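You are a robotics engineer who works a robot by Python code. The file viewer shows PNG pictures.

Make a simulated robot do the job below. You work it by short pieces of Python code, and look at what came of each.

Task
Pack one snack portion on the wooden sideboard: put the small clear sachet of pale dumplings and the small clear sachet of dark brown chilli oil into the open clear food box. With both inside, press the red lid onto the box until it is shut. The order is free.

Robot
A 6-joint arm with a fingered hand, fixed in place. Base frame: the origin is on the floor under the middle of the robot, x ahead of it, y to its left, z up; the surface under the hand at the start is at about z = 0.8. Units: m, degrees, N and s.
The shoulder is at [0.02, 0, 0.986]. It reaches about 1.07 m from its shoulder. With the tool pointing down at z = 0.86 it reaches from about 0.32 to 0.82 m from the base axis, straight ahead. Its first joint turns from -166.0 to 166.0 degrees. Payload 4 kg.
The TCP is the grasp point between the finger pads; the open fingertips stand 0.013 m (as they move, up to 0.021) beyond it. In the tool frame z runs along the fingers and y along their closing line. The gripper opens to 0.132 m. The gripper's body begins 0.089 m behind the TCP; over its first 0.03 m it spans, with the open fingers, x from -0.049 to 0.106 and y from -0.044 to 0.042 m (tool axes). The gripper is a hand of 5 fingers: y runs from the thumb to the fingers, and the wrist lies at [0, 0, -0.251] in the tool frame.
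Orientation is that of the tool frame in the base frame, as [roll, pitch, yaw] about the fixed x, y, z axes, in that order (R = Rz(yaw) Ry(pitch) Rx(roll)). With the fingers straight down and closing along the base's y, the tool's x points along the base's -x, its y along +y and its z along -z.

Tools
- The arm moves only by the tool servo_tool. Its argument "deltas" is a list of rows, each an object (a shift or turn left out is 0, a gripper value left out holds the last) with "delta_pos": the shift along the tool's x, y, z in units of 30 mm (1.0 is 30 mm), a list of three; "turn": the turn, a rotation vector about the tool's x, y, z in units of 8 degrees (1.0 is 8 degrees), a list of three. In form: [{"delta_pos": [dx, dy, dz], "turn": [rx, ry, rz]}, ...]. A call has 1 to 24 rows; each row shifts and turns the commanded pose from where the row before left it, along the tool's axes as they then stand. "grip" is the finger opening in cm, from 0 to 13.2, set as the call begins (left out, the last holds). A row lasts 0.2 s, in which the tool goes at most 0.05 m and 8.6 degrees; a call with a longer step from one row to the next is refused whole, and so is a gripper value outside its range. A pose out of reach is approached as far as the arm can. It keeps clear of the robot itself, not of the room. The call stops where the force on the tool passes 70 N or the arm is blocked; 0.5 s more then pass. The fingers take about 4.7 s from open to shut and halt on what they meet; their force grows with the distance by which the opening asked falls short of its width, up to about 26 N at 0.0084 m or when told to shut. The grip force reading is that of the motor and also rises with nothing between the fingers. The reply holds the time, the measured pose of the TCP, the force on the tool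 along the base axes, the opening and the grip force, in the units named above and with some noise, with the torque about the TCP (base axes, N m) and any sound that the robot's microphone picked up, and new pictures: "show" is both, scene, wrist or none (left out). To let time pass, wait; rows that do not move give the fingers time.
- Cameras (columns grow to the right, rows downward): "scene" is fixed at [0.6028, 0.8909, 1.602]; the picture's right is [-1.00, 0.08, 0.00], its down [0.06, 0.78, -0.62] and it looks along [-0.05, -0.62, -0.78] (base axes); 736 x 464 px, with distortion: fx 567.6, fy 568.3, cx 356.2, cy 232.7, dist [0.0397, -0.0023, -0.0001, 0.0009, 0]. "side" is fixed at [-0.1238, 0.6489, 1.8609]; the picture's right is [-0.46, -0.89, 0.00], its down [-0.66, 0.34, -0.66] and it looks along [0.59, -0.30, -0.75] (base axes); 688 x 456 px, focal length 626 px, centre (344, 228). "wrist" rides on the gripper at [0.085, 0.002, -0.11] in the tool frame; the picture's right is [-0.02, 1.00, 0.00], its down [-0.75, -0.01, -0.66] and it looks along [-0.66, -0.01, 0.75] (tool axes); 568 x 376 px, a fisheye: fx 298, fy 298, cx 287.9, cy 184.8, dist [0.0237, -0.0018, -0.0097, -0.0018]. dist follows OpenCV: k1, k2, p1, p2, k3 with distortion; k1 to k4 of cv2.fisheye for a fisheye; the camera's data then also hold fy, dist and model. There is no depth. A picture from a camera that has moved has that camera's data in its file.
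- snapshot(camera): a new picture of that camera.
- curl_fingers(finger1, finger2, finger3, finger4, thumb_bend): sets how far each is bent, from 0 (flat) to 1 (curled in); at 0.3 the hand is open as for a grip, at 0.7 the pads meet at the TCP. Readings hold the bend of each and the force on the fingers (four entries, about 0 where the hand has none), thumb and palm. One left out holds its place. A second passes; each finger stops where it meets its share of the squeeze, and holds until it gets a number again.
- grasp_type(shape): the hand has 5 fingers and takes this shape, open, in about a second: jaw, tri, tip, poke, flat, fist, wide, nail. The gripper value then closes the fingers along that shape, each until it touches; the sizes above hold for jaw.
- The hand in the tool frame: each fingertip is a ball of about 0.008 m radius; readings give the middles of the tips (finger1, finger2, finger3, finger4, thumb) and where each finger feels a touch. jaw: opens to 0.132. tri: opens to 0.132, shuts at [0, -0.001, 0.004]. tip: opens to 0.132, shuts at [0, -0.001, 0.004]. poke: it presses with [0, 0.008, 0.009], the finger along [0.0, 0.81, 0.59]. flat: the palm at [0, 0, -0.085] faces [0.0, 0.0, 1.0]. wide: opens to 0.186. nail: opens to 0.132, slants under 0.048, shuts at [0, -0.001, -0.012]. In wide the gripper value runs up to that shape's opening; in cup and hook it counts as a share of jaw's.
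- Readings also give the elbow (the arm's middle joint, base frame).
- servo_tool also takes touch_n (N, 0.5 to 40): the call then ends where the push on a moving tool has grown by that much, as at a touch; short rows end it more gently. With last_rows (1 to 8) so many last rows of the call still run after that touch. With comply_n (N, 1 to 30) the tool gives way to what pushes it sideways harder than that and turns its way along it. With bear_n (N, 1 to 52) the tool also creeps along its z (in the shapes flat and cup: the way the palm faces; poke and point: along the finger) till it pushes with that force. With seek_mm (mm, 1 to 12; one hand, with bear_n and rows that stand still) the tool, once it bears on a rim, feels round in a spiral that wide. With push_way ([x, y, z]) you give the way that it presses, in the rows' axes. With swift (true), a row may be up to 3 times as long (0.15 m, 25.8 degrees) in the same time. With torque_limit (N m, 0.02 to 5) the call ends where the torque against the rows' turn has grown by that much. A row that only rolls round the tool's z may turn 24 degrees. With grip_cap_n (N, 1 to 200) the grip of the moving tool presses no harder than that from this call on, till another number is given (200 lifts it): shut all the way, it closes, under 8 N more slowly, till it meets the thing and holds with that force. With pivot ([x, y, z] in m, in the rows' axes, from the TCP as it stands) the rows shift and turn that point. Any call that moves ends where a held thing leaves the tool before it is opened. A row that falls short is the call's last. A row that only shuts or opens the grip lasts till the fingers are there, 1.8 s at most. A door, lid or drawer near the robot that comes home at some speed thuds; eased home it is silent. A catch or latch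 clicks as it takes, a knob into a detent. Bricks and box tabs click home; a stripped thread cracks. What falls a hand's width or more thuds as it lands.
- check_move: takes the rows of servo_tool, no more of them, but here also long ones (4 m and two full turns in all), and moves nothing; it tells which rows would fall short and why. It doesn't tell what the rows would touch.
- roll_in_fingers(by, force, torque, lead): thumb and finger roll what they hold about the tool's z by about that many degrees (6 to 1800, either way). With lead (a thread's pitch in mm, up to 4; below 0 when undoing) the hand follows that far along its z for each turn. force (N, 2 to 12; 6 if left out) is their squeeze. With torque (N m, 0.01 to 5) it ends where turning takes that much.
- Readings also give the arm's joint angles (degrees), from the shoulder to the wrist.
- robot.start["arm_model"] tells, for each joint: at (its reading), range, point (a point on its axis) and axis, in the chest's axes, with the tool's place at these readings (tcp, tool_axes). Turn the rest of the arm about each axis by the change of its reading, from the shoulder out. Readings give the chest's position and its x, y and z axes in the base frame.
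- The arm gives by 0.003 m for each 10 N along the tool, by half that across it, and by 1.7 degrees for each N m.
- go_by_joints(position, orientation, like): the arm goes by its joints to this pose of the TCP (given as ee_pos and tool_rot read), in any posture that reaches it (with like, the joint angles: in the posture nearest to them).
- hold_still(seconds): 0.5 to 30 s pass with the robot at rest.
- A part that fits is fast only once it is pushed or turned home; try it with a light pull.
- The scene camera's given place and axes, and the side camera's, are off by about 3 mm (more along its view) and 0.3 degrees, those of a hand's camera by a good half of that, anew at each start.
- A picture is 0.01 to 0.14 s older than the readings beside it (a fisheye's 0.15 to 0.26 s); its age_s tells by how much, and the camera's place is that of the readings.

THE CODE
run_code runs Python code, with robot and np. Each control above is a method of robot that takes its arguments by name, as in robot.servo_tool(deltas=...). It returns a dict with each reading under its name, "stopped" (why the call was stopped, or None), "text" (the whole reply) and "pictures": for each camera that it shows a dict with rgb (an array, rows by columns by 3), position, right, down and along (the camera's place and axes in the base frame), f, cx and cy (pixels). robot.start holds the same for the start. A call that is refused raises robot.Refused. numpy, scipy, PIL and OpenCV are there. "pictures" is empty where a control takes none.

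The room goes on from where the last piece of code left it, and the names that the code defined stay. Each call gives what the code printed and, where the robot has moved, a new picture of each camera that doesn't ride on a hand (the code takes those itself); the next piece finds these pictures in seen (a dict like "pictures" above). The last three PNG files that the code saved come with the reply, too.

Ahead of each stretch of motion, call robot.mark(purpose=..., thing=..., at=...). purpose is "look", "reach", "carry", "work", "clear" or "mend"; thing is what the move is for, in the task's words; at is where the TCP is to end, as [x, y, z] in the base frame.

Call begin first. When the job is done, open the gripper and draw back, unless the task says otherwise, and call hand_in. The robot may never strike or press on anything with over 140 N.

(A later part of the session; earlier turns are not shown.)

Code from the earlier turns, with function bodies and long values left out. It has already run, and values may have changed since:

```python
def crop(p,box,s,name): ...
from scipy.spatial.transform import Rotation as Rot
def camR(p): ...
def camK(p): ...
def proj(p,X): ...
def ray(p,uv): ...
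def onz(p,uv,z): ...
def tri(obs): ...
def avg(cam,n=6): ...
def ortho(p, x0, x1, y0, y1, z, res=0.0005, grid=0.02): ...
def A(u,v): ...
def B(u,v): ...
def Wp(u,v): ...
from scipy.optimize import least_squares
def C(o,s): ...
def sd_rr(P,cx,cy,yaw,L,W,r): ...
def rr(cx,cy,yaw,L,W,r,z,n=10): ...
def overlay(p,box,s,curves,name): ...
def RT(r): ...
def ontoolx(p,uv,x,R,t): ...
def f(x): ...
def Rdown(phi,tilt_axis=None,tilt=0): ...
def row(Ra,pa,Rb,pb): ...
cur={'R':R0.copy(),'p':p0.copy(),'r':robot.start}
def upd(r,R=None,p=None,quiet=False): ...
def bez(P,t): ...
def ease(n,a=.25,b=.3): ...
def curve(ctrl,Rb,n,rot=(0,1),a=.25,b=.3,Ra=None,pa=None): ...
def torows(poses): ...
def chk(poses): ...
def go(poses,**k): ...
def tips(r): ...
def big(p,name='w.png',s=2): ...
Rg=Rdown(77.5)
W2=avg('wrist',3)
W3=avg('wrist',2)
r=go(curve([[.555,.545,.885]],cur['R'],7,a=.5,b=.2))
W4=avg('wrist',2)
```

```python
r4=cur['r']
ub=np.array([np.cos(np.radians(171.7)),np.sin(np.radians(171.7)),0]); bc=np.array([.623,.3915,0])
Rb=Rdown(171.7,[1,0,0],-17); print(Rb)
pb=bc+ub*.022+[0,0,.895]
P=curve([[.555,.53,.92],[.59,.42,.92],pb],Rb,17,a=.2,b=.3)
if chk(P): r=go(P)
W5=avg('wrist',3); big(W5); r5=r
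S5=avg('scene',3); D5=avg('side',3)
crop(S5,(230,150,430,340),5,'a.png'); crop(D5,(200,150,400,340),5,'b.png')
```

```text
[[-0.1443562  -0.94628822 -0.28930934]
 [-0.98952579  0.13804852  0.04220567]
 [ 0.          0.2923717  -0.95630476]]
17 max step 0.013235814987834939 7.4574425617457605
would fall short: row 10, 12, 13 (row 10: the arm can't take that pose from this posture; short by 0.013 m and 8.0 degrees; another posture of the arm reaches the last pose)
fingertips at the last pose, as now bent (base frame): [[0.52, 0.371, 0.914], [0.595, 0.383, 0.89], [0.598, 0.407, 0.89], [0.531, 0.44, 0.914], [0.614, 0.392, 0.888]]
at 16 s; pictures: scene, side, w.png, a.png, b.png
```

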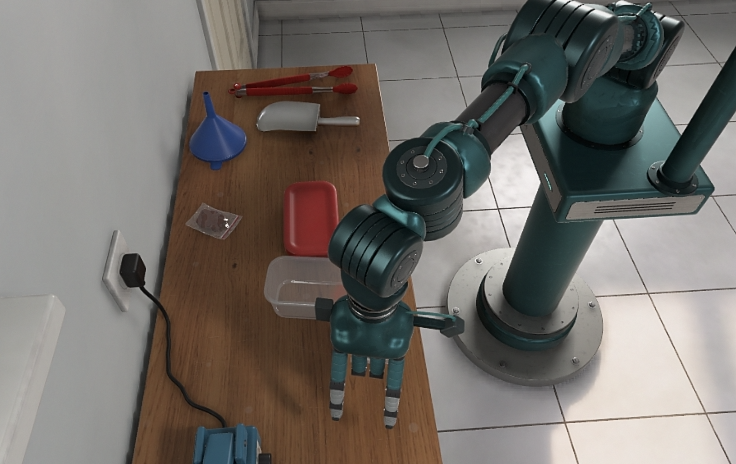

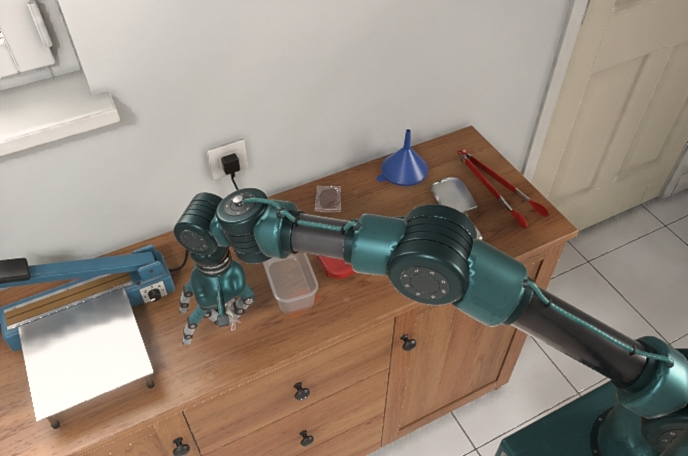

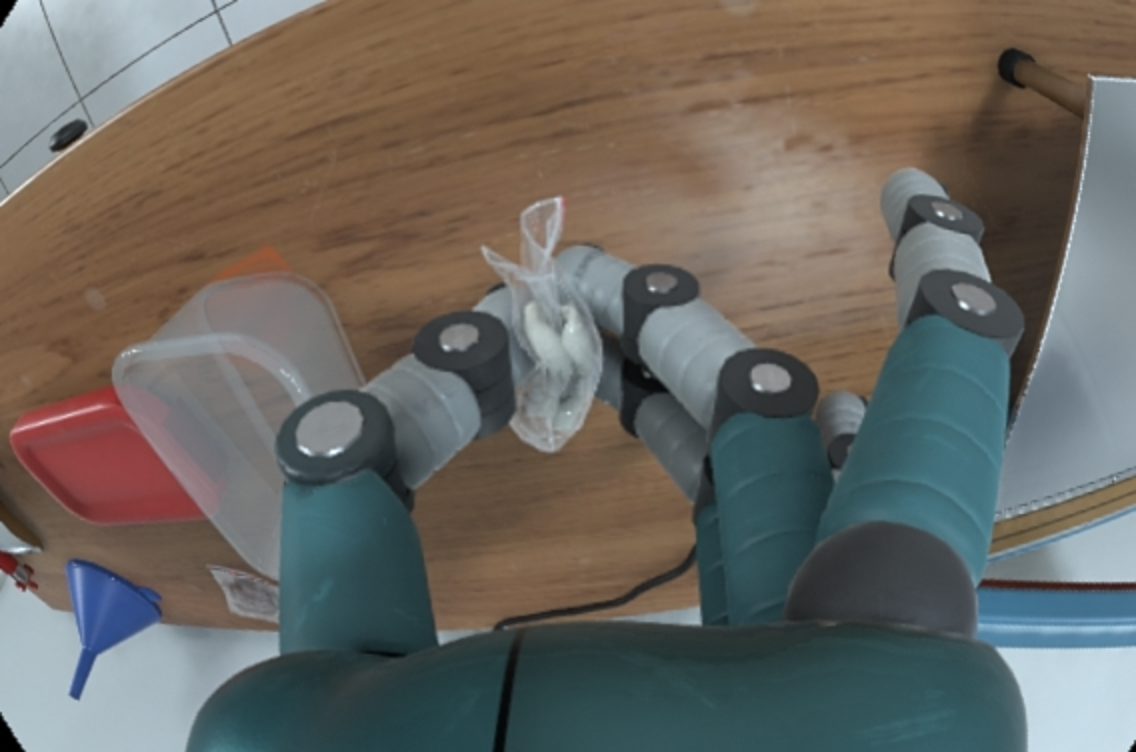

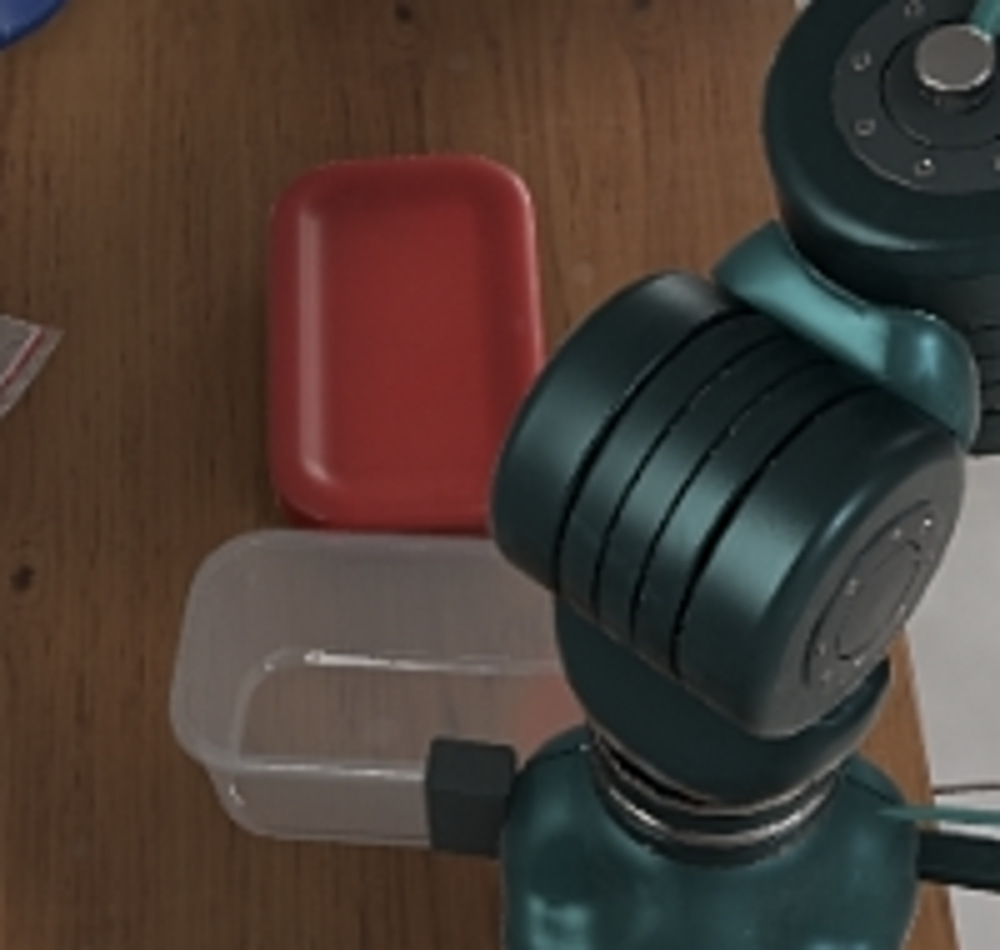

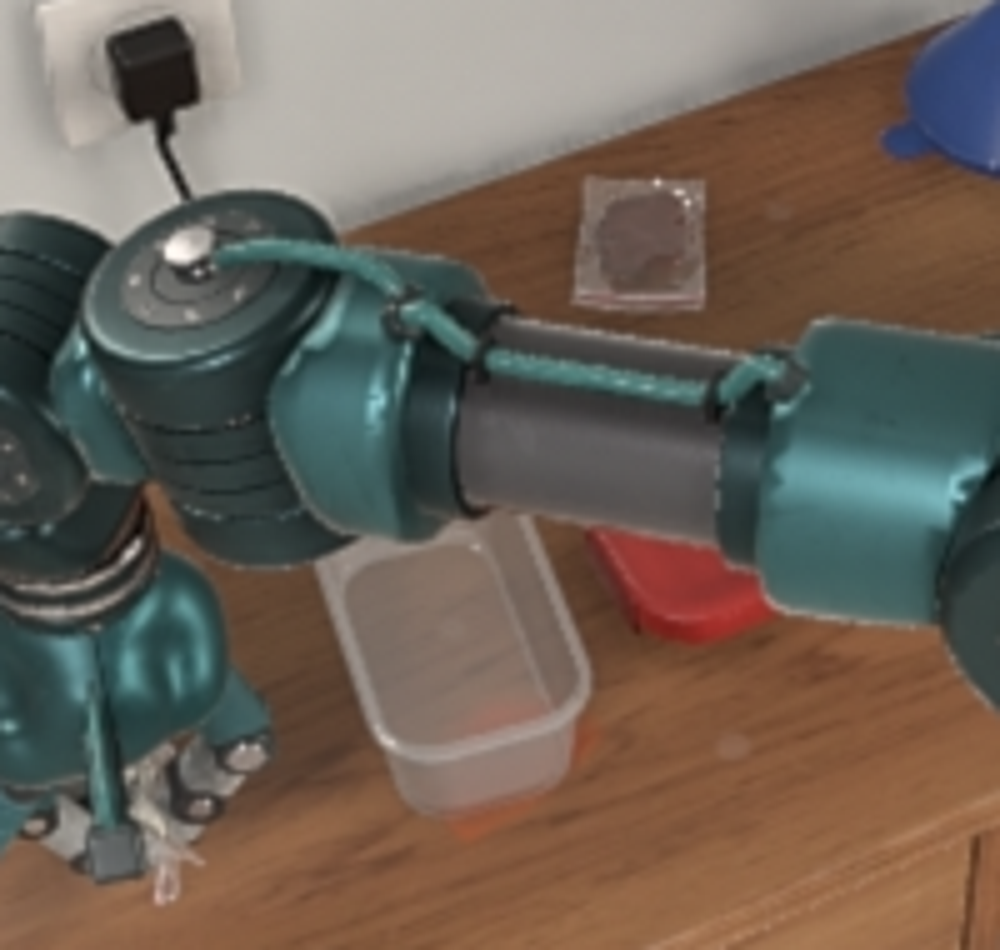

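```python
AM=robot.start['arm_model']; chest=np.array([0,0,.986])
def fk(q):
    R=np.array(AM['tool_axes'],float).T.copy(); p=np.array(AM['tcp'],float)
    for i in range(6,-1,-1):
        ax=np.array(AM['axis'][i],float)
        if np.linalg.norm(ax)<.5: continue
        M=Rot.from_rotvec(ax/np.linalg.norm(ax)*np.radians(q[i]-AM['at'][i])).as_matrix(); o=np.array(AM['point'][i])
        p=o+M@(p-o); R=M@R
    return R,p+chest
def ik(R,p,q0):
    def f(x):
        q=np.insert(x,2,0); Rq,pq=fk(q); return np.r_[(pq-p)*1000,np.degrees(Rot.from_matrix(Rq@R.T).as_rotvec())*5]
    s=least_squares(f,np.delete(q0,2)); return np.insert(s.x,2,0),np.abs(s.fun).max()
def ikpath(P,every=1,q=None):
    q=np.array(cur['r']['joint angles'],float) if q is None else q
    for i,(R,p) in enumerate(P):
        q,e=ik(R,np.array(p),q)
        if i%every==0 or i==len(P)-1: print(i,np.round(p,3),q.round(0),round(e,1))
    return q
R4,p4=RT(r4)
for n,uv,x in [('f2 pip',(769,379),.023),('f2 dip',(660,283),.022),('th 1',(329,428),.013),('th 2',(458,338),.012)]:
    print(n,ontoolx(W4,Wp(*uv),x,R4,p4).round(4))
b5=C((140,190),5)
D4=D5
for n,w,d in [('corner a',(563,199),(460,704)),('corner b',(482,247),(503,662))]:
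    X,e=tri([(W4,Wp(*w)),(D4,b5(*d))]); print(n,(R4.T@(X-p4)).round(4),e)
for phi,t in [(171.7,0),(171.7,-5),(171.7,-10),(-8.3,-15),(-8.3,-25)]:
    print(phi,t); u=ub*(1 if phi>0 else -1)
    q=ikpath([(Rdown(phi,[1,0,0],t),bc+u*.025+[0,0,z]) for z in (.89,.83)],q=np.array([-33,50,0,58,0,65,33-phi]))
FJ={'flat':[(.027,-.093),(.0594,-.0579),(.0804,-.035),(.103,-.012)],'relax':[(.027,-.093),(.053,-.054),(.065,-.025),(.078,.0035)],
    'shut':[(.027,-.093),(.036,-.045),(.020,-.018),(.002,.006)],'o4':[(.027,-.093),(.049,-.05),(.040,-.021),(.028,.005)]}
TJ={'shut':[(-.028,-.09),(-.049,-.044),(-.031,-.016),(-.015,.003)],'o4':[(-.028,-.09),(-.055,-.047),(-.042,-.017),(-.03,.003)]}
def caps(J,x,rad):
    out=[]
    for i in range(3):
        for t in np.linspace(0,1,12): out.append([x,J[i][0]*(1-t)+J[i+1][0]*t,J[i][1]*(1-t)+J[i+1][1]*t,rad[i]*(1-t)+rad[i+1]*t])
    return np.array(out)
def boxpts(c):
    o=[]
    for t in np.linspace(0,1,25): o.append(rr(c[0],c[1],-8.3,.136+.018*t,.066+.016*t,.018+.004*t,.803+.059*t,n=4))
    o.append(rr(c[0],c[1],-8.3,.163,.091,.026,.862,n=4)); o.append(rr(c[0],c[1],-8.3,.158,.086,.024,.8625,n=4))
    out=[]
    for q in o: out+= [np.linspace(q[i],q[(i+1)%len(q)],max(1,int(np.linalg.norm(q[i]-q[(i+1)%len(q)])/.002)),endpoint=False) for i in range(len(q))]
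    return np.concatenate(out)
from scipy.spatial import cKDTree
KT=cKDTree(boxpts(bc))
def clear(R,p,spare,g):
    fr=[.012,.011,.0095,.008]; tr=[.014,.013,.0115,.01]; res=[]
    for H in [np.r_[caps(FJ[spare],.035,fr),caps(FJ[spare],-.035,fr)],np.r_[caps(FJ[g],.012,fr),caps(FJ[g],-.012,fr)],caps(TJ[g],0,tr)]:
        d,_=KT.query(H[:,:3]@R.T+p); res.append(round((d-H[:,3]).min()*1000))
    return res
for t in (0,-5,-10):
    for off in (.005,.015,.025):
        print(t,off,[(z,clear(Rdown(171.7,[1,0,0],t),bc+ub*off+[0,0,z],'flat','shut'),clear(Rdown(171.7,[1,0,0],t),bc+ub*off+[0,0,z],'flat','o4')[1:]) for z in (.85,.84,.83)])
```

```text
f2 pip [ 0.023   0.0292 -0.0412]
f2 dip [ 0.022   0.0144 -0.0112]
th 1 [ 0.013  -0.0468 -0.0417]
th 2 [ 0.012  -0.0269 -0.0151]
corner a [ 0.036  -0.0048 -0.0016] [array([-0.6,  0.3]), array([-0.1,  0.1])]
corner b [ 0.0254 -0.0223 -0.0042] [array([-1.5,  3.5]), array([-0.2,  0.9])]
171.7 0
0 [0.598 0.395 0.89 ] [ -34.   47.    0.   69.   -0.   64. -137.] 0.0
1 [0.598 0.395 0.83 ] [ -34.   51.    0.   72.   -0.   57. -137.] 0.0
171.7 -5
0 [0.598 0.395 0.89 ] [ -32.   50.    0.   64.   -9.   70. -131.] 0.0
1 [0.598 0.395 0.83 ] [ -32.   53.    0.   67.   -7.   63. -133.] 0.0
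171.7 -10
0 [0.598 0.395 0.89 ] [ -29.   54.    0.   56.  -26.   76. -117.] 0.0
1 [0.598 0.395 0.83 ] [ -30.   56.    0.   61.  -18.   69. -125.] 0.0
-8.3 -15
0 [0.648 0.388 0.89 ] [-37.  47.   0.  72.  16.  49.  32.] 0.0
1 [0.648 0.388 0.83 ] [-37.  50.   0.  75.  15.  43.  34.] 0.0
-8.3 -25
0 [0.648 0.388 0.89 ] [-41.  44.   0.  80.  23.  36.  32.] 0.0
1 [0.648 0.388 0.83 ] [-40.  48.   0.  82.  22.  30.  35.] 0.0
0 0.005 [(0.85, [13, 18, 29], [18, 27]), (0.84, [5, 17, 27], [17, 22]), (0.83, [-2, 16, 22], [16, 18])]
0 0.015 [(0.85, [19, 18, 29], [14, 29]), (0.84, [12, 17, 27], [11, 27]), (0.83, [5, 16, 26], [7, 26])]
0 0.025 [(0.85, [26, 18, 29], [5, 29]), (0.84, [19, 15, 27], [1, 27]), (0.83, [12, 10, 26], [-2, 26])]
-5 0.005 [(0.85, [17, 18, 27], [19, 22]), (0.84, [9, 17, 21], [17, 17]), (0.83, [1, 16, 17], [16, 12])]
-5 0.015 [(0.85, [23, 18, 28], [17, 28]), (0.84, [15, 17, 27], [14, 26]), (0.83, [7, 16, 26], [12, 22])]
-5 0.025 [(0.85, [29, 18, 28], [8, 28]), (0.84, [21, 17, 27], [5, 27]), (0.83, [14, 14, 26], [2, 26])]
-10 0.005 [(0.85, [21, 18, 22], [19, 17]), (0.84, [13, 17, 16], [18, 12]), (0.83, [5, 16, 13], [16, 7])]
-10 0.015 [(0.85, [27, 18, 28], [19, 26]), (0.84, [18, 17, 25], [17, 20]), (0.83, [10, 16, 23], [16, 17])]
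-10 0.025 [(0.85, [32, 18, 28], [11, 28]), (0.84, [24, 17, 27], [8, 27]), (0.83, [16, 16, 26], [6, 25])]
at 16 s; pictures: none, as the robot has not moved
```

```python
Rb=Rdown(171.7,[1,0,0],-8)
pb=bc+ub*.022+[0,0,.89]
P=curve([[.555,.53,.915],[.59,.42,.915],pb],Rb,16,a=.2,b=.3)
ikpath(P,4)
if chk(P):
    r=go(P)
    W5=avg('wrist',3); big(W5); r5=r
    S5=avg('scene',3); D5=avg('side',3)
    crop(S5,(230,150,430,340),5,'a.png'); crop(D5,(200,150,400,340),5,'b.png')
```

```text
0 [0.555 0.544 0.887] [-45.  58.   0.  47.  -1.  75. -33.] 0.0
4 [0.565 0.505 0.905] [-41.  54.   0.  53.  -9.  73. -55.] 0.0
8 [0.581 0.452 0.908] [-35.  52.   0.  57. -16.  73. -85.] 0.0
12 [0.597 0.405 0.897] [ -31.   52.    0.   59.  -19.   74. -116.] 0.0
15 [0.601 0.395 0.89 ] [ -30.   52.    0.   59.  -18.   74. -124.] 0.0
16 max step 0.013916419275741942 7.856437340218077
every row is in reach
fingertips at the last pose, as now bent (base frame): [[0.518, 0.371, 0.897], [0.596, 0.383, 0.885], [0.6, 0.407, 0.885], [0.53, 0.44, 0.897], [0.615, 0.392, 0.885]]
clock: 19.9
ee_pos: [0.6007, 0.3942, 0.8908]
tool_rot: [172.2, -0.1, -98.3]
force: [0.2, 0.6, -0.8]
torque: [-0.05, -0.01, 0.02]
opening: 0.0003
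grip_force: 6.6
shape: tri
bend: [0.26, 0.72, 0.72, 0.27, 0.68]
finger forces: [0.0, 0.0, 0.0, 0.0, 0.0, 0.0]
fingertips: [[0.0355, 0.0785, 0.0034], [0.0117, 0.0022, 0.0061], [-0.0121, 0.0018, 0.0055], [-0.0352, 0.0772, 0.0036], [0.0002, -0.0148, 0.0029]]
joint angles: [-30.4, 52.2, 0.0, 59.5, -17.5, 73.9, -124.8]
elbow: [0.3518, 0.1945, 1.2338]
joints allow a turn about the tool's z of: [290.0, -50.0]
chest position: [0.0003, -0.0001, 0.9861]
chest axes: [[1.0, 0.0, 0.0], [0.0, 1.0, 0.0], [0.0, 0.0, 1.0]]
cmd-meas mm [ 0.5  0.5 -0.8] deg [ 0.13  0.18 -0.  ]
at 21 s; pictures: scene, side, w.png, a.png, b.png
```

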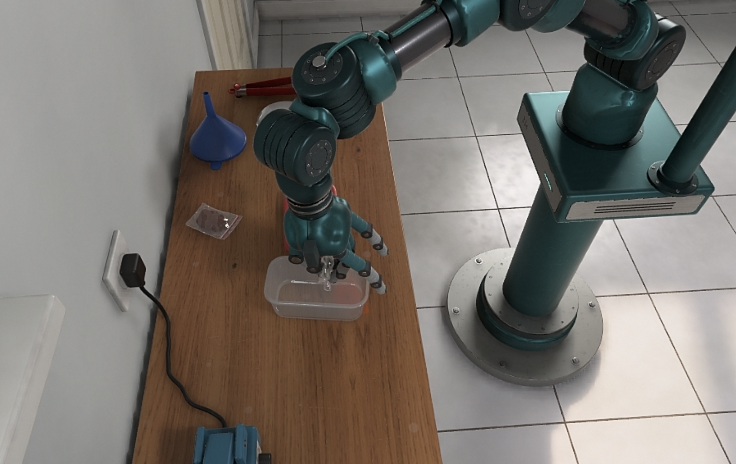

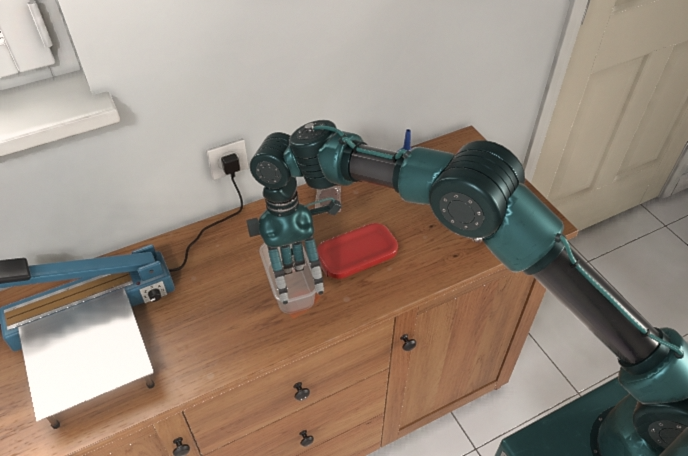

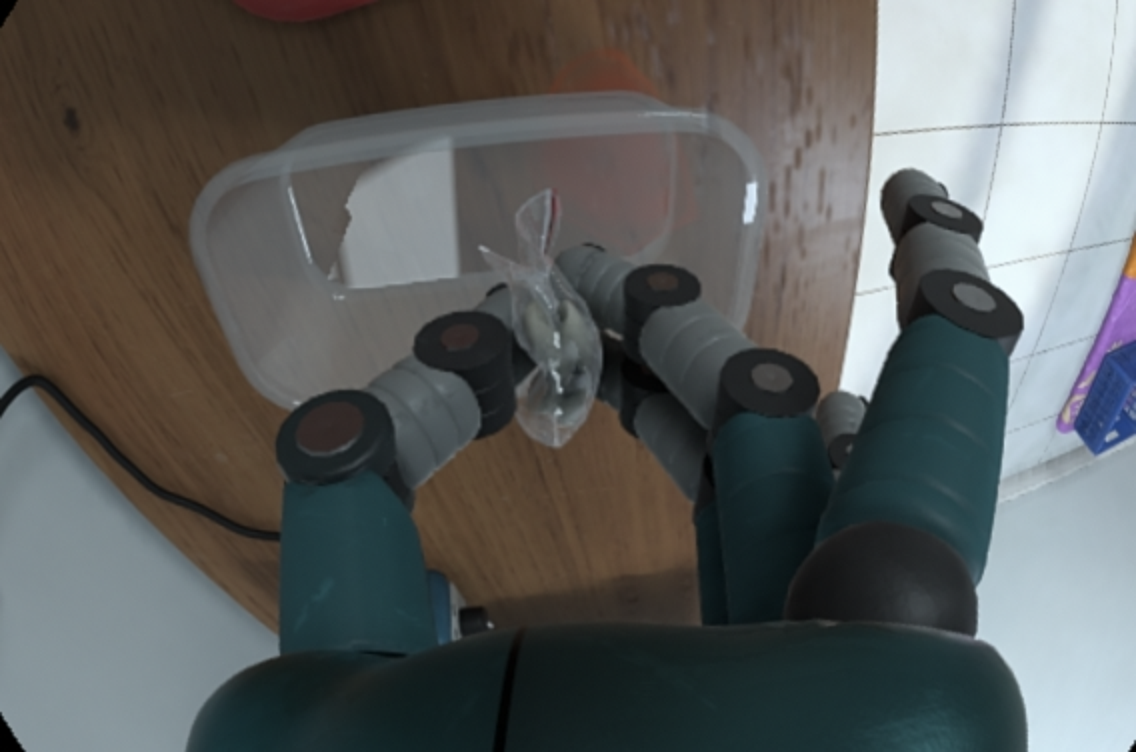

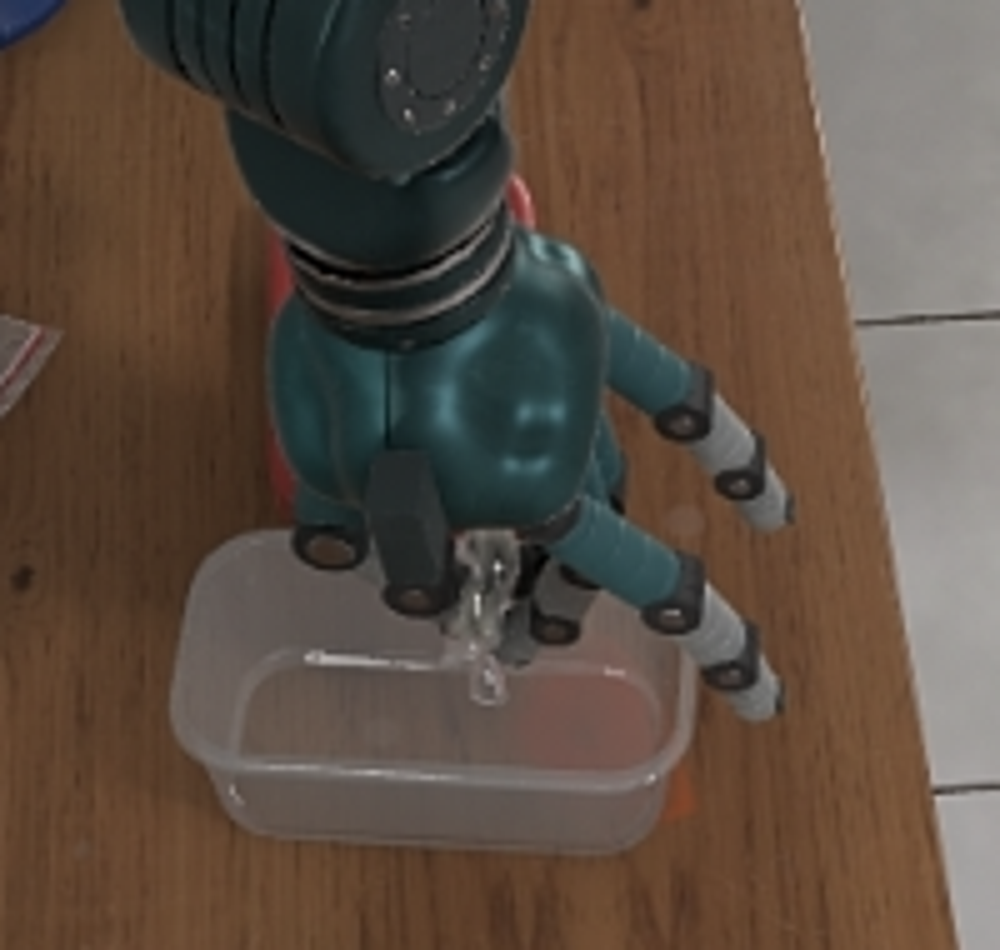

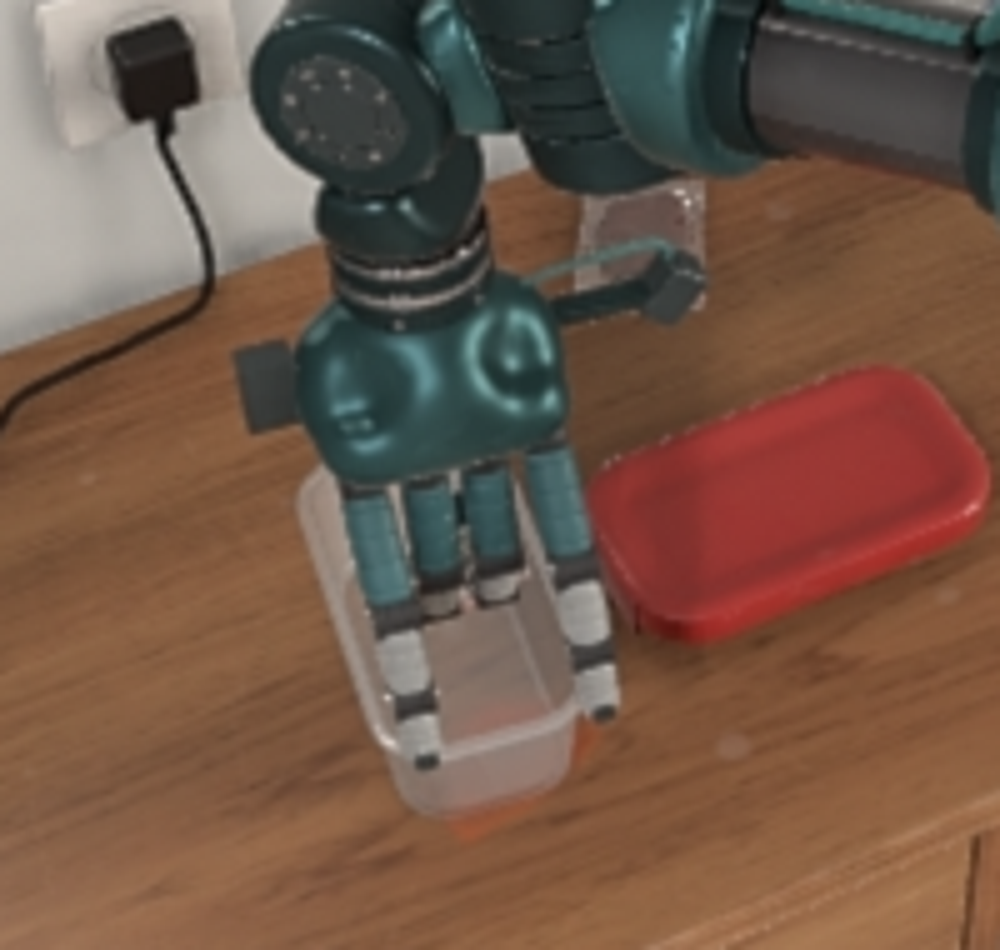

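```python
bw=[(191,235),(205,185),(260,153),(350,136),(450,122),(600,110),(700,112),(750,140),(768,190),(760,260),(748,325),(208,300),(235,370),(265,400)]
def f(x):
    P=np.array([onz(W5,Wp(*q),x[3]) for q in bw]); return sd_rr(P,*x[:3],.1627,.0911,.026)*1000
s=least_squares(f,[.63,.39,-8,.86],x_scale=[.01,.01,1,.01]); print(s.x.round(4),s.fun.round(1))
print('knot',onz(W5,Wp(71,121),.8))
overlay(W5,(60,0,430,240),3,[rr(*s.x[:3],.1627,.0911,.026,s.x[3])],'w.png')
R5,p5=RT(r5); a5=C((230,150),5)
for n,uv in [('-x corner',(487,703))]:
    for z in (.88,.89,.90): print(n,z,(R5.T@(onz(S5,a5(*uv),z)-p5)).round(3))
FJ['shut']=[(.027,-.093),(.030,-.042),(.015,-.013),(.002,.006)]
for sp in('relax','flat'):
  for off in (.02,.025,.03,.035):
    print(sp,off,[(z,clear(Rb,bc+ub*off+[0,0,z],sp,'shut'),clear(Rb,bc+ub*off+[0,0,z],sp,'o4')[1:]) for z in (.85,.84,.83,.825)])
```

```text
[ 0.6221  0.3951 -8.4415  0.8588] [-1.5 -0.9  0.3  0.5  0.7  0.8 -0.1 -0.7 -0.7  0.2  0.7 -0.1  1.3  0.4]
knot [0.763904   0.31373353 0.8       ]
-x corner 0.88 [-0.03  -0.008  0.01 ]
-x corner 0.89 [-0.037 -0.005  0.   ]
-x corner 0.9 [-0.043 -0.003 -0.01 ]
relax 0.02 [(0.85, [6, 18, 28], [15, 28]), (0.84, [0, 17, 27], [11, 27]), (0.83, [-5, 16, 26], [9, 24]), (0.825, [-7, 15, 25], [8, 23])]
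relax 0.025 [(0.85, [10, 18, 28], [10, 28]), (0.84, [4, 17, 27], [6, 27]), (0.83, [-2, 16, 26], [4, 25]), (0.825, [-4, 15, 25], [3, 25])]
relax 0.03 [(0.85, [14, 18, 28], [5, 28]), (0.84, [8, 17, 27], [2, 27]), (0.83, [3, 16, 26], [-1, 25]), (0.825, [0, 14, 25], [-2, 25])]
relax 0.035 [(0.85, [18, 18, 28], [0, 28]), (0.84, [12, 15, 27], [-3, 27]), (0.83, [7, 11, 26], [-5, 25]), (0.825, [4, 9, 25], [-6, 25])]
flat 0.02 [(0.85, [28, 18, 28], [15, 28]), (0.84, [20, 17, 27], [11, 27]), (0.83, [12, 16, 26], [9, 24]), (0.825, [8, 15, 25], [8, 23])]
flat 0.025 [(0.85, [31, 18, 28], [10, 28]), (0.84, [23, 17, 27], [6, 27]), (0.83, [15, 16, 26], [4, 25]), (0.825, [11, 15, 25], [3, 25])]
flat 0.03 [(0.85, [33, 18, 28], [5, 28]), (0.84, [26, 17, 27], [2, 27]), (0.83, [18, 16, 26], [-1, 25]), (0.825, [14, 14, 25], [-2, 25])]
flat 0.035 [(0.85, [36, 18, 28], [0, 28]), (0.84, [29, 15, 27], [-3, 27]), (0.83, [21, 11, 26], [-5, 25]), (0.825, [17, 9, 25], [-6, 25])]
at 21 s; pictures: w.png
```

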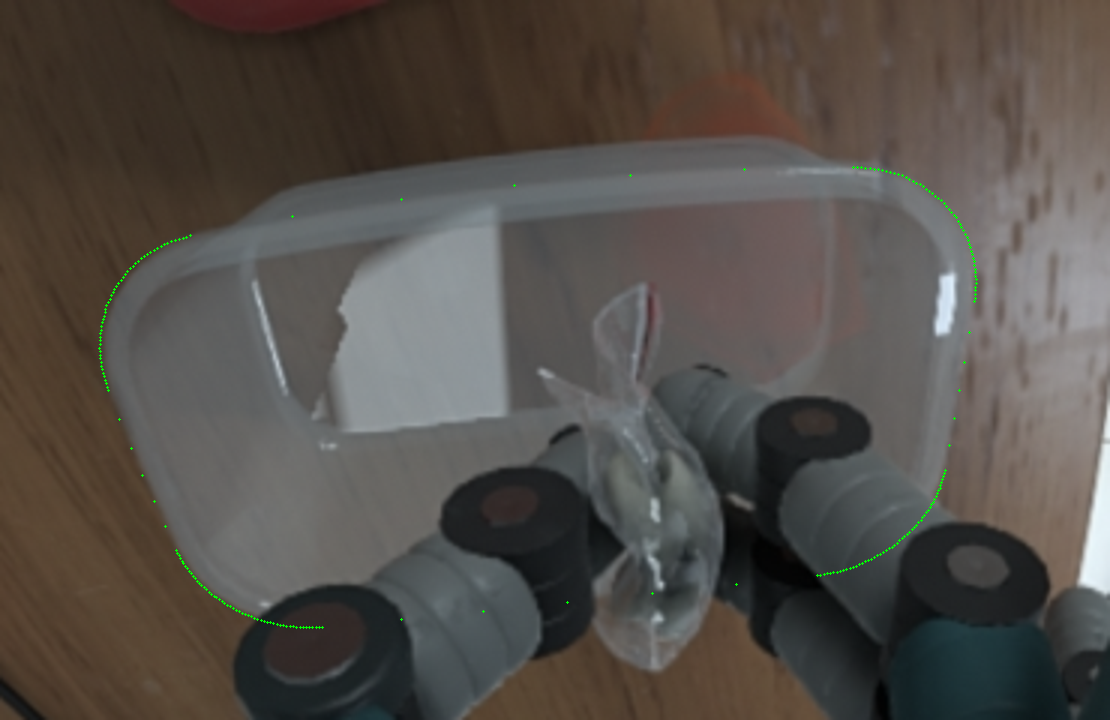

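```python
bc=np.array([.622,.3945,0]); KT=cKDTree(boxpts(bc))
pt=bc+ub*.02+[0,0,.827]
robot.mark(purpose='carry',thing='sachet of pale dumplings',at=pt.tolist())
r=robot.curl_fingers(finger1=0,finger4=0); upd(r)
if r['bend'][0]<.06 and r['bend'][3]<.06 and r['opening']<.004:
    r=go(curve([pt+[0,0,.04],pt],Rb,9,a=.2,b=.3),touch_n=4)
W6=avg('wrist',2); big(W6)
crop(avg('scene',2),(230,170,430,350),5,'a.png')
```

```text
clock: 22.5
ee_pos: [0.6007, 0.3945, 0.8906]
tool_rot: [172.2, -0.1, -98.4]
force: [-1.3, 0.2, -0.2]
mean force: [-0.14, 0.16, -0.27]
torque: [0.0, 0.01, 0.01]
opening: 0.0994
grip_force: 0.0
shape: fingers
bend: [0.1, 0.72, 0.72, 0.11, 0.68]
finger forces: [0.0, 0.0, 0.0, 0.1, 0.0, 0.0]
fingertips: [[0.0344, 0.094, -0.0058], [0.0117, 0.0022, 0.0061], [-0.0121, 0.0018, 0.0055], [-0.0353, 0.0944, -0.0057], [0.0002, -0.0148, 0.0029]]
joint angles: [-30.4, 52.2, 0.0, 59.5, -17.5, 73.9, -124.7]
elbow: [0.3518, 0.1945, 1.2338]
chest position: [0.0003, -0.0001, 0.9861]
chest axes: [[1.0, 0.0, 0.0], [0.0, 1.0, 0.0], [0.0, 0.0, 1.0]]
cmd-meas mm [ 0.5  0.2 -0.6] deg [0.13 0.18 0.1 ]
at 23 s; pictures: scene, side, w.png, a.png
```

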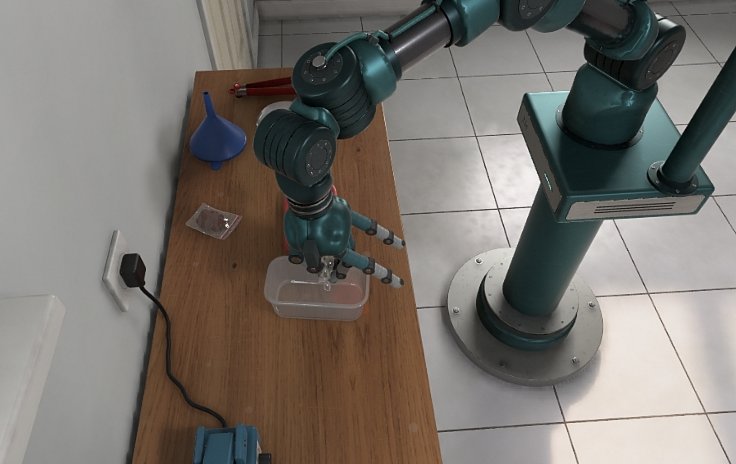

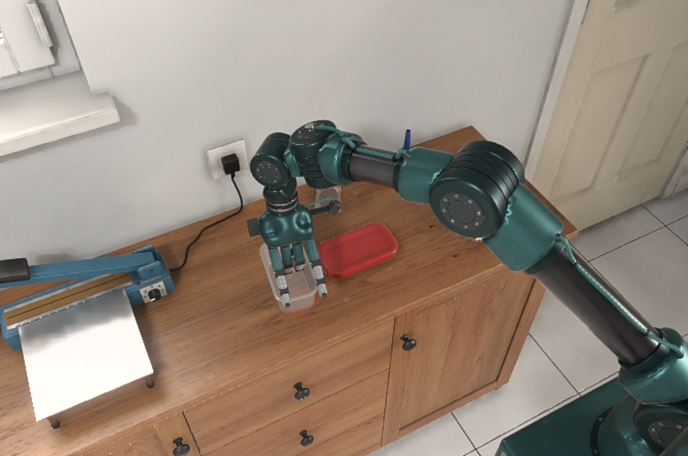

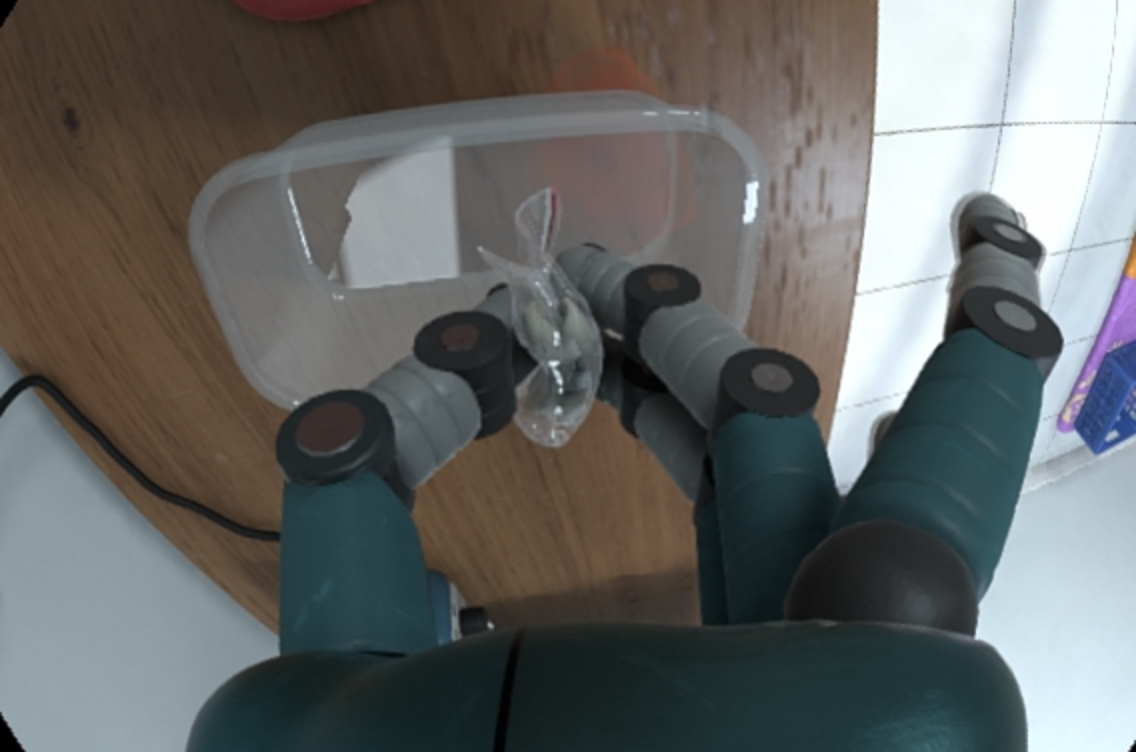

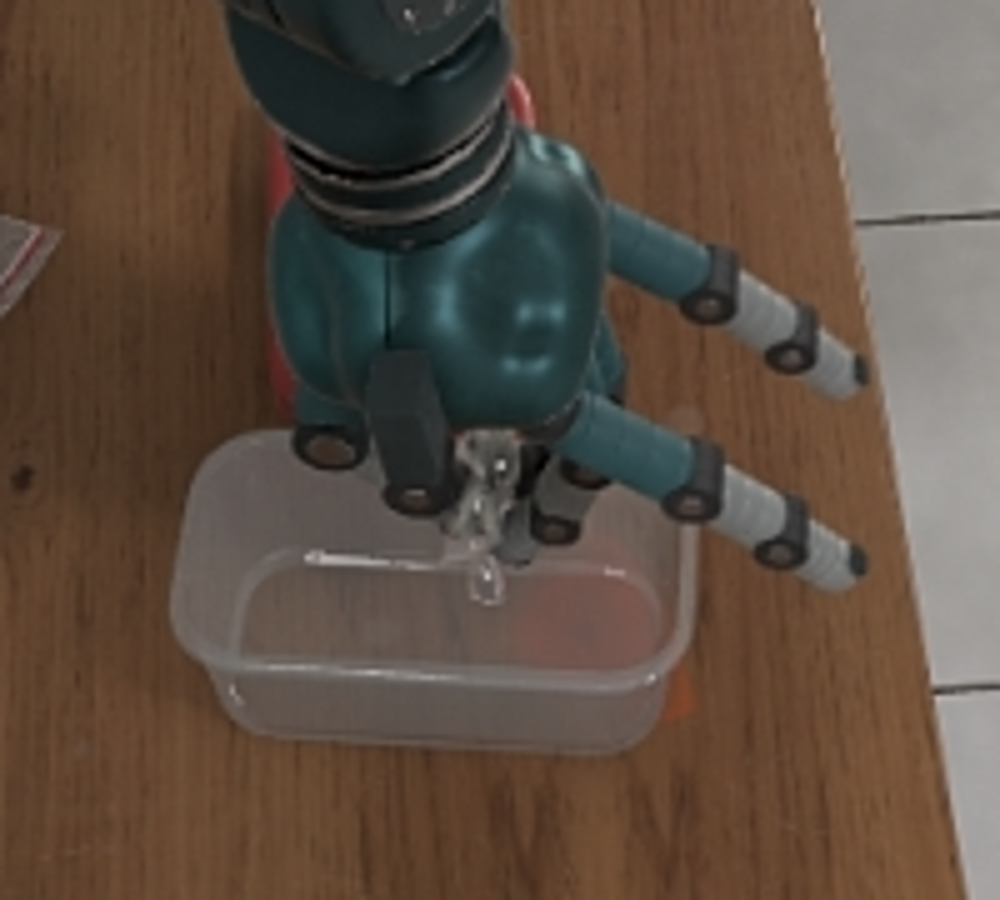

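```python
r=go(curve([pt+[0,0,.04],pt],Rb,9,a=.2,b=.3),touch_n=4)
W6=avg('wrist',2); big(W6)
crop(avg('scene',2),(230,170,430,350),5,'a.png')
```

```text
clock: 27.7
ee_pos: [0.6017, 0.3973, 0.828]
tool_rot: [172.2, -0.2, -98.4]
force: [-0.4, 0.0, -1.1]
torque: [0.0, -0.04, -0.02]
opening: 0.1041
grip_force: 0.0
shape: fingers
bend: [0.04, 0.72, 0.72, 0.01, 0.68]
finger forces: [0.0, 0.0, 0.0, 0.0, 0.0, 0.1]
fingertips: [[0.035, 0.1002, -0.0103], [0.0117, 0.0022, 0.0061], [-0.0121, 0.0018, 0.0055], [-0.0352, 0.1032, -0.013], [0.0002, -0.0148, 0.0029]]
joint angles: [-31.1, 55.7, 0.0, 62.5, -12.8, 67.5, -129.0]
elbow: [0.3602, 0.2072, 1.2094]
joints allow a turn about the tool's z of: [300.0, -40.0]
chest position: [0.0003, -0.0001, 0.9861]
chest axes: [[1.0, 0.0, 0.0], [0.0, 1.0, 0.0], [0.0, 0.0, 1.0]]
cmd-meas mm [ 0.5  0.1 -1. ] deg [0.23 0.17 0.1 ]
at 29 s; pictures: scene, side, w.png, a.png
```

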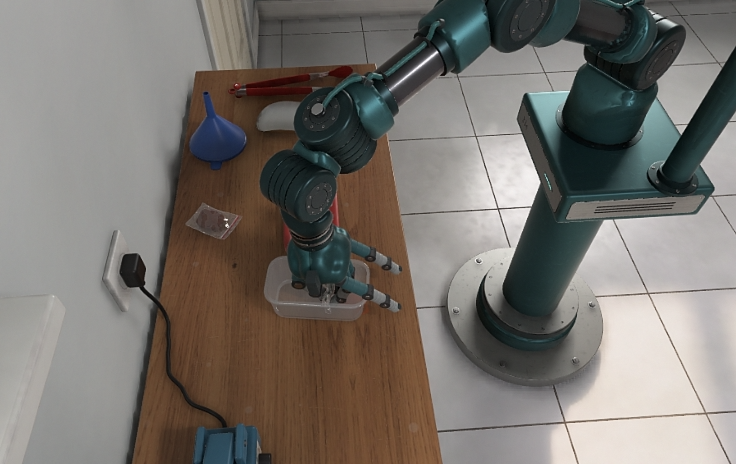

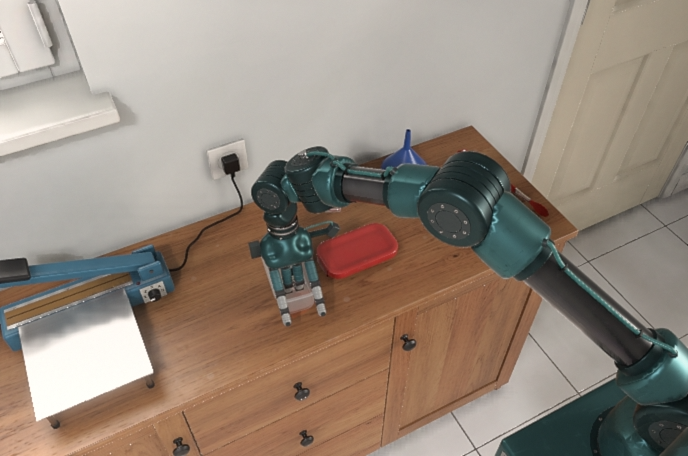

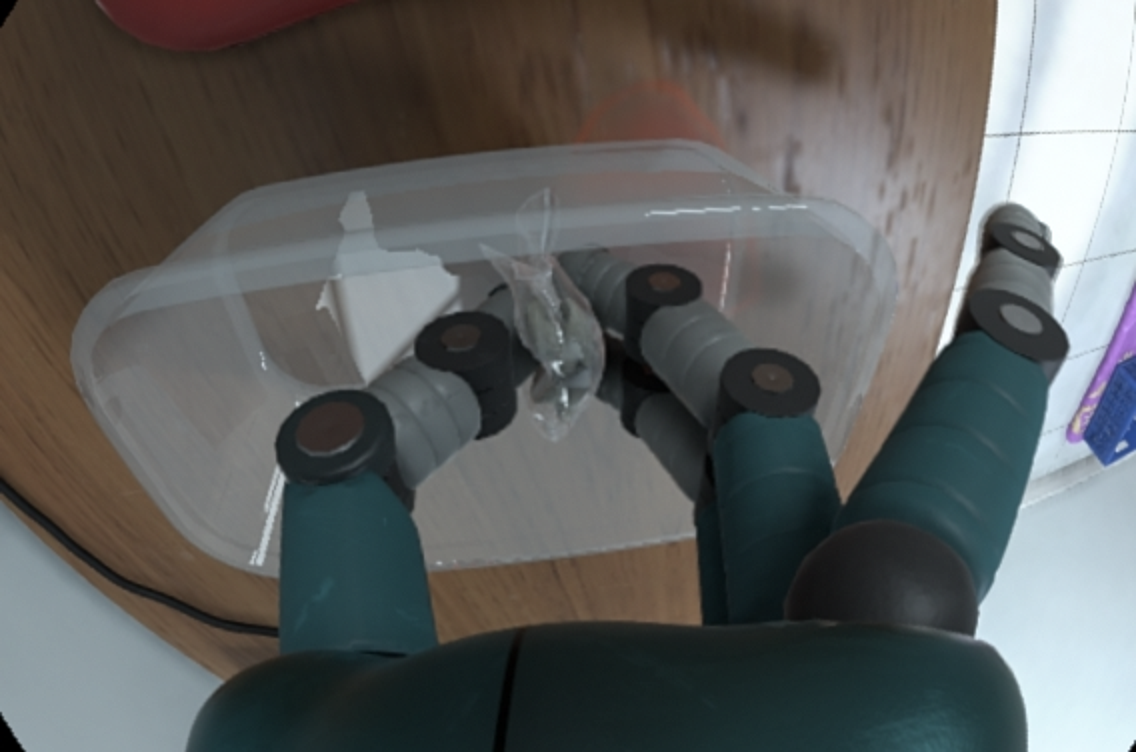

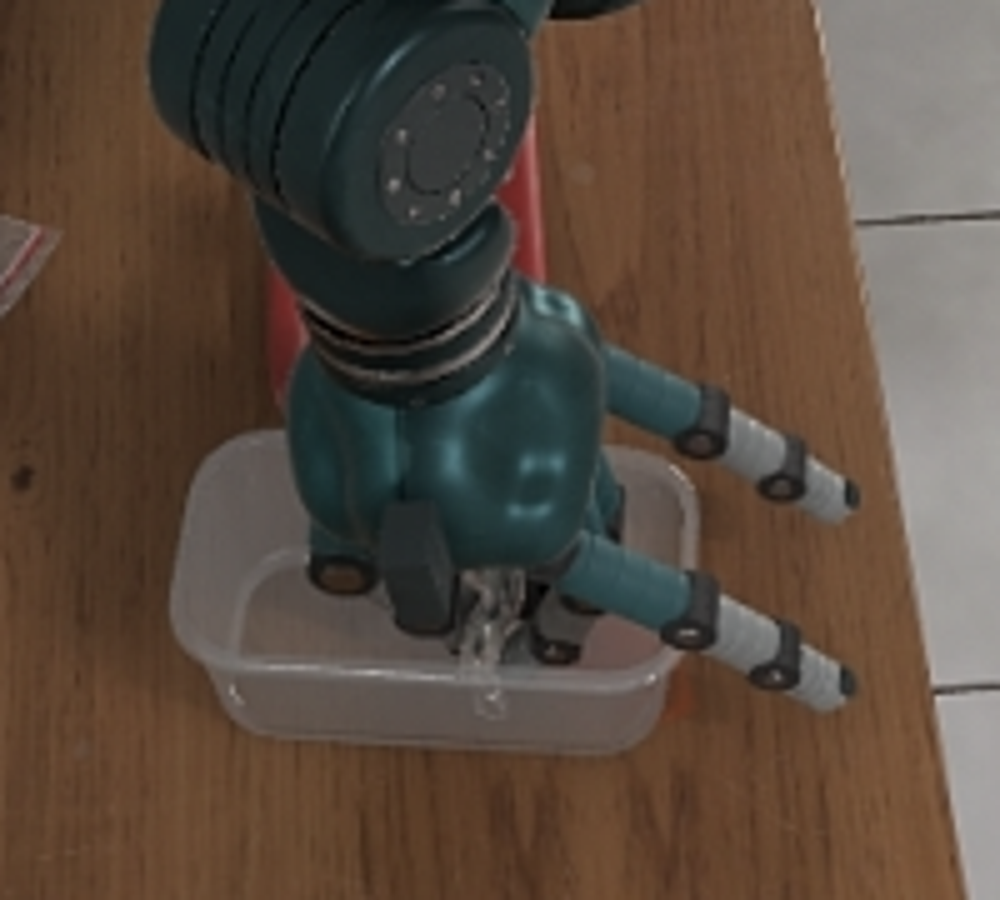

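```python
r6=cur['r']
robot.mark(purpose='clear',thing='sachet of pale dumplings',at=(bc+ub*.01+[0,0,.895]).tolist())
r=robot.curl_fingers(finger2=.57,finger3=.57,thumb_bend=.48); upd(r)
W7=avg('wrist',1);W7=avg('wrist',1); big(W7)
crop(avg('scene',2),(230,170,430,350),5,'a.png')
```

```text
clock: 29.9
ee_pos: [0.6018, 0.3974, 0.8283]
tool_rot: [172.2, -0.1, -98.4]
force: [0.3, 0.4, 0.0]
mean force: [-0.03, -0.12, 0.02]
torque: [0.01, 0.01, 0.0]
opening: 0.1224
grip_force: 0.0
shape: fingers
bend: [0.0, 0.69, 0.69, 0.01, 0.61]
finger forces: [0.0, 0.0, 0.1, 0.0, 0.1, 0.0]
fingertips: [[0.0354, 0.1041, -0.0131], [0.0119, 0.0089, 0.0058], [-0.0124, 0.0091, 0.0061], [-0.0352, 0.1032, -0.013], [0.0003, -0.0277, 0.0055]]
joint angles: [-31.1, 55.7, 0.0, 62.5, -12.8, 67.5, -129.0]
elbow: [0.3627, 0.2059, 1.2069]
chest position: [0.0003, -0.0001, 0.9861]
chest axes: [[1.0, 0.0, 0.0], [0.0, 1.0, 0.0], [0.0, 0.0, 1.0]]
cmd-meas mm [ 0.4 -0.  -1.3] deg [0.13 0.18 0.1 ]
at 30 s; pictures: scene, side, w.png, a.png
```

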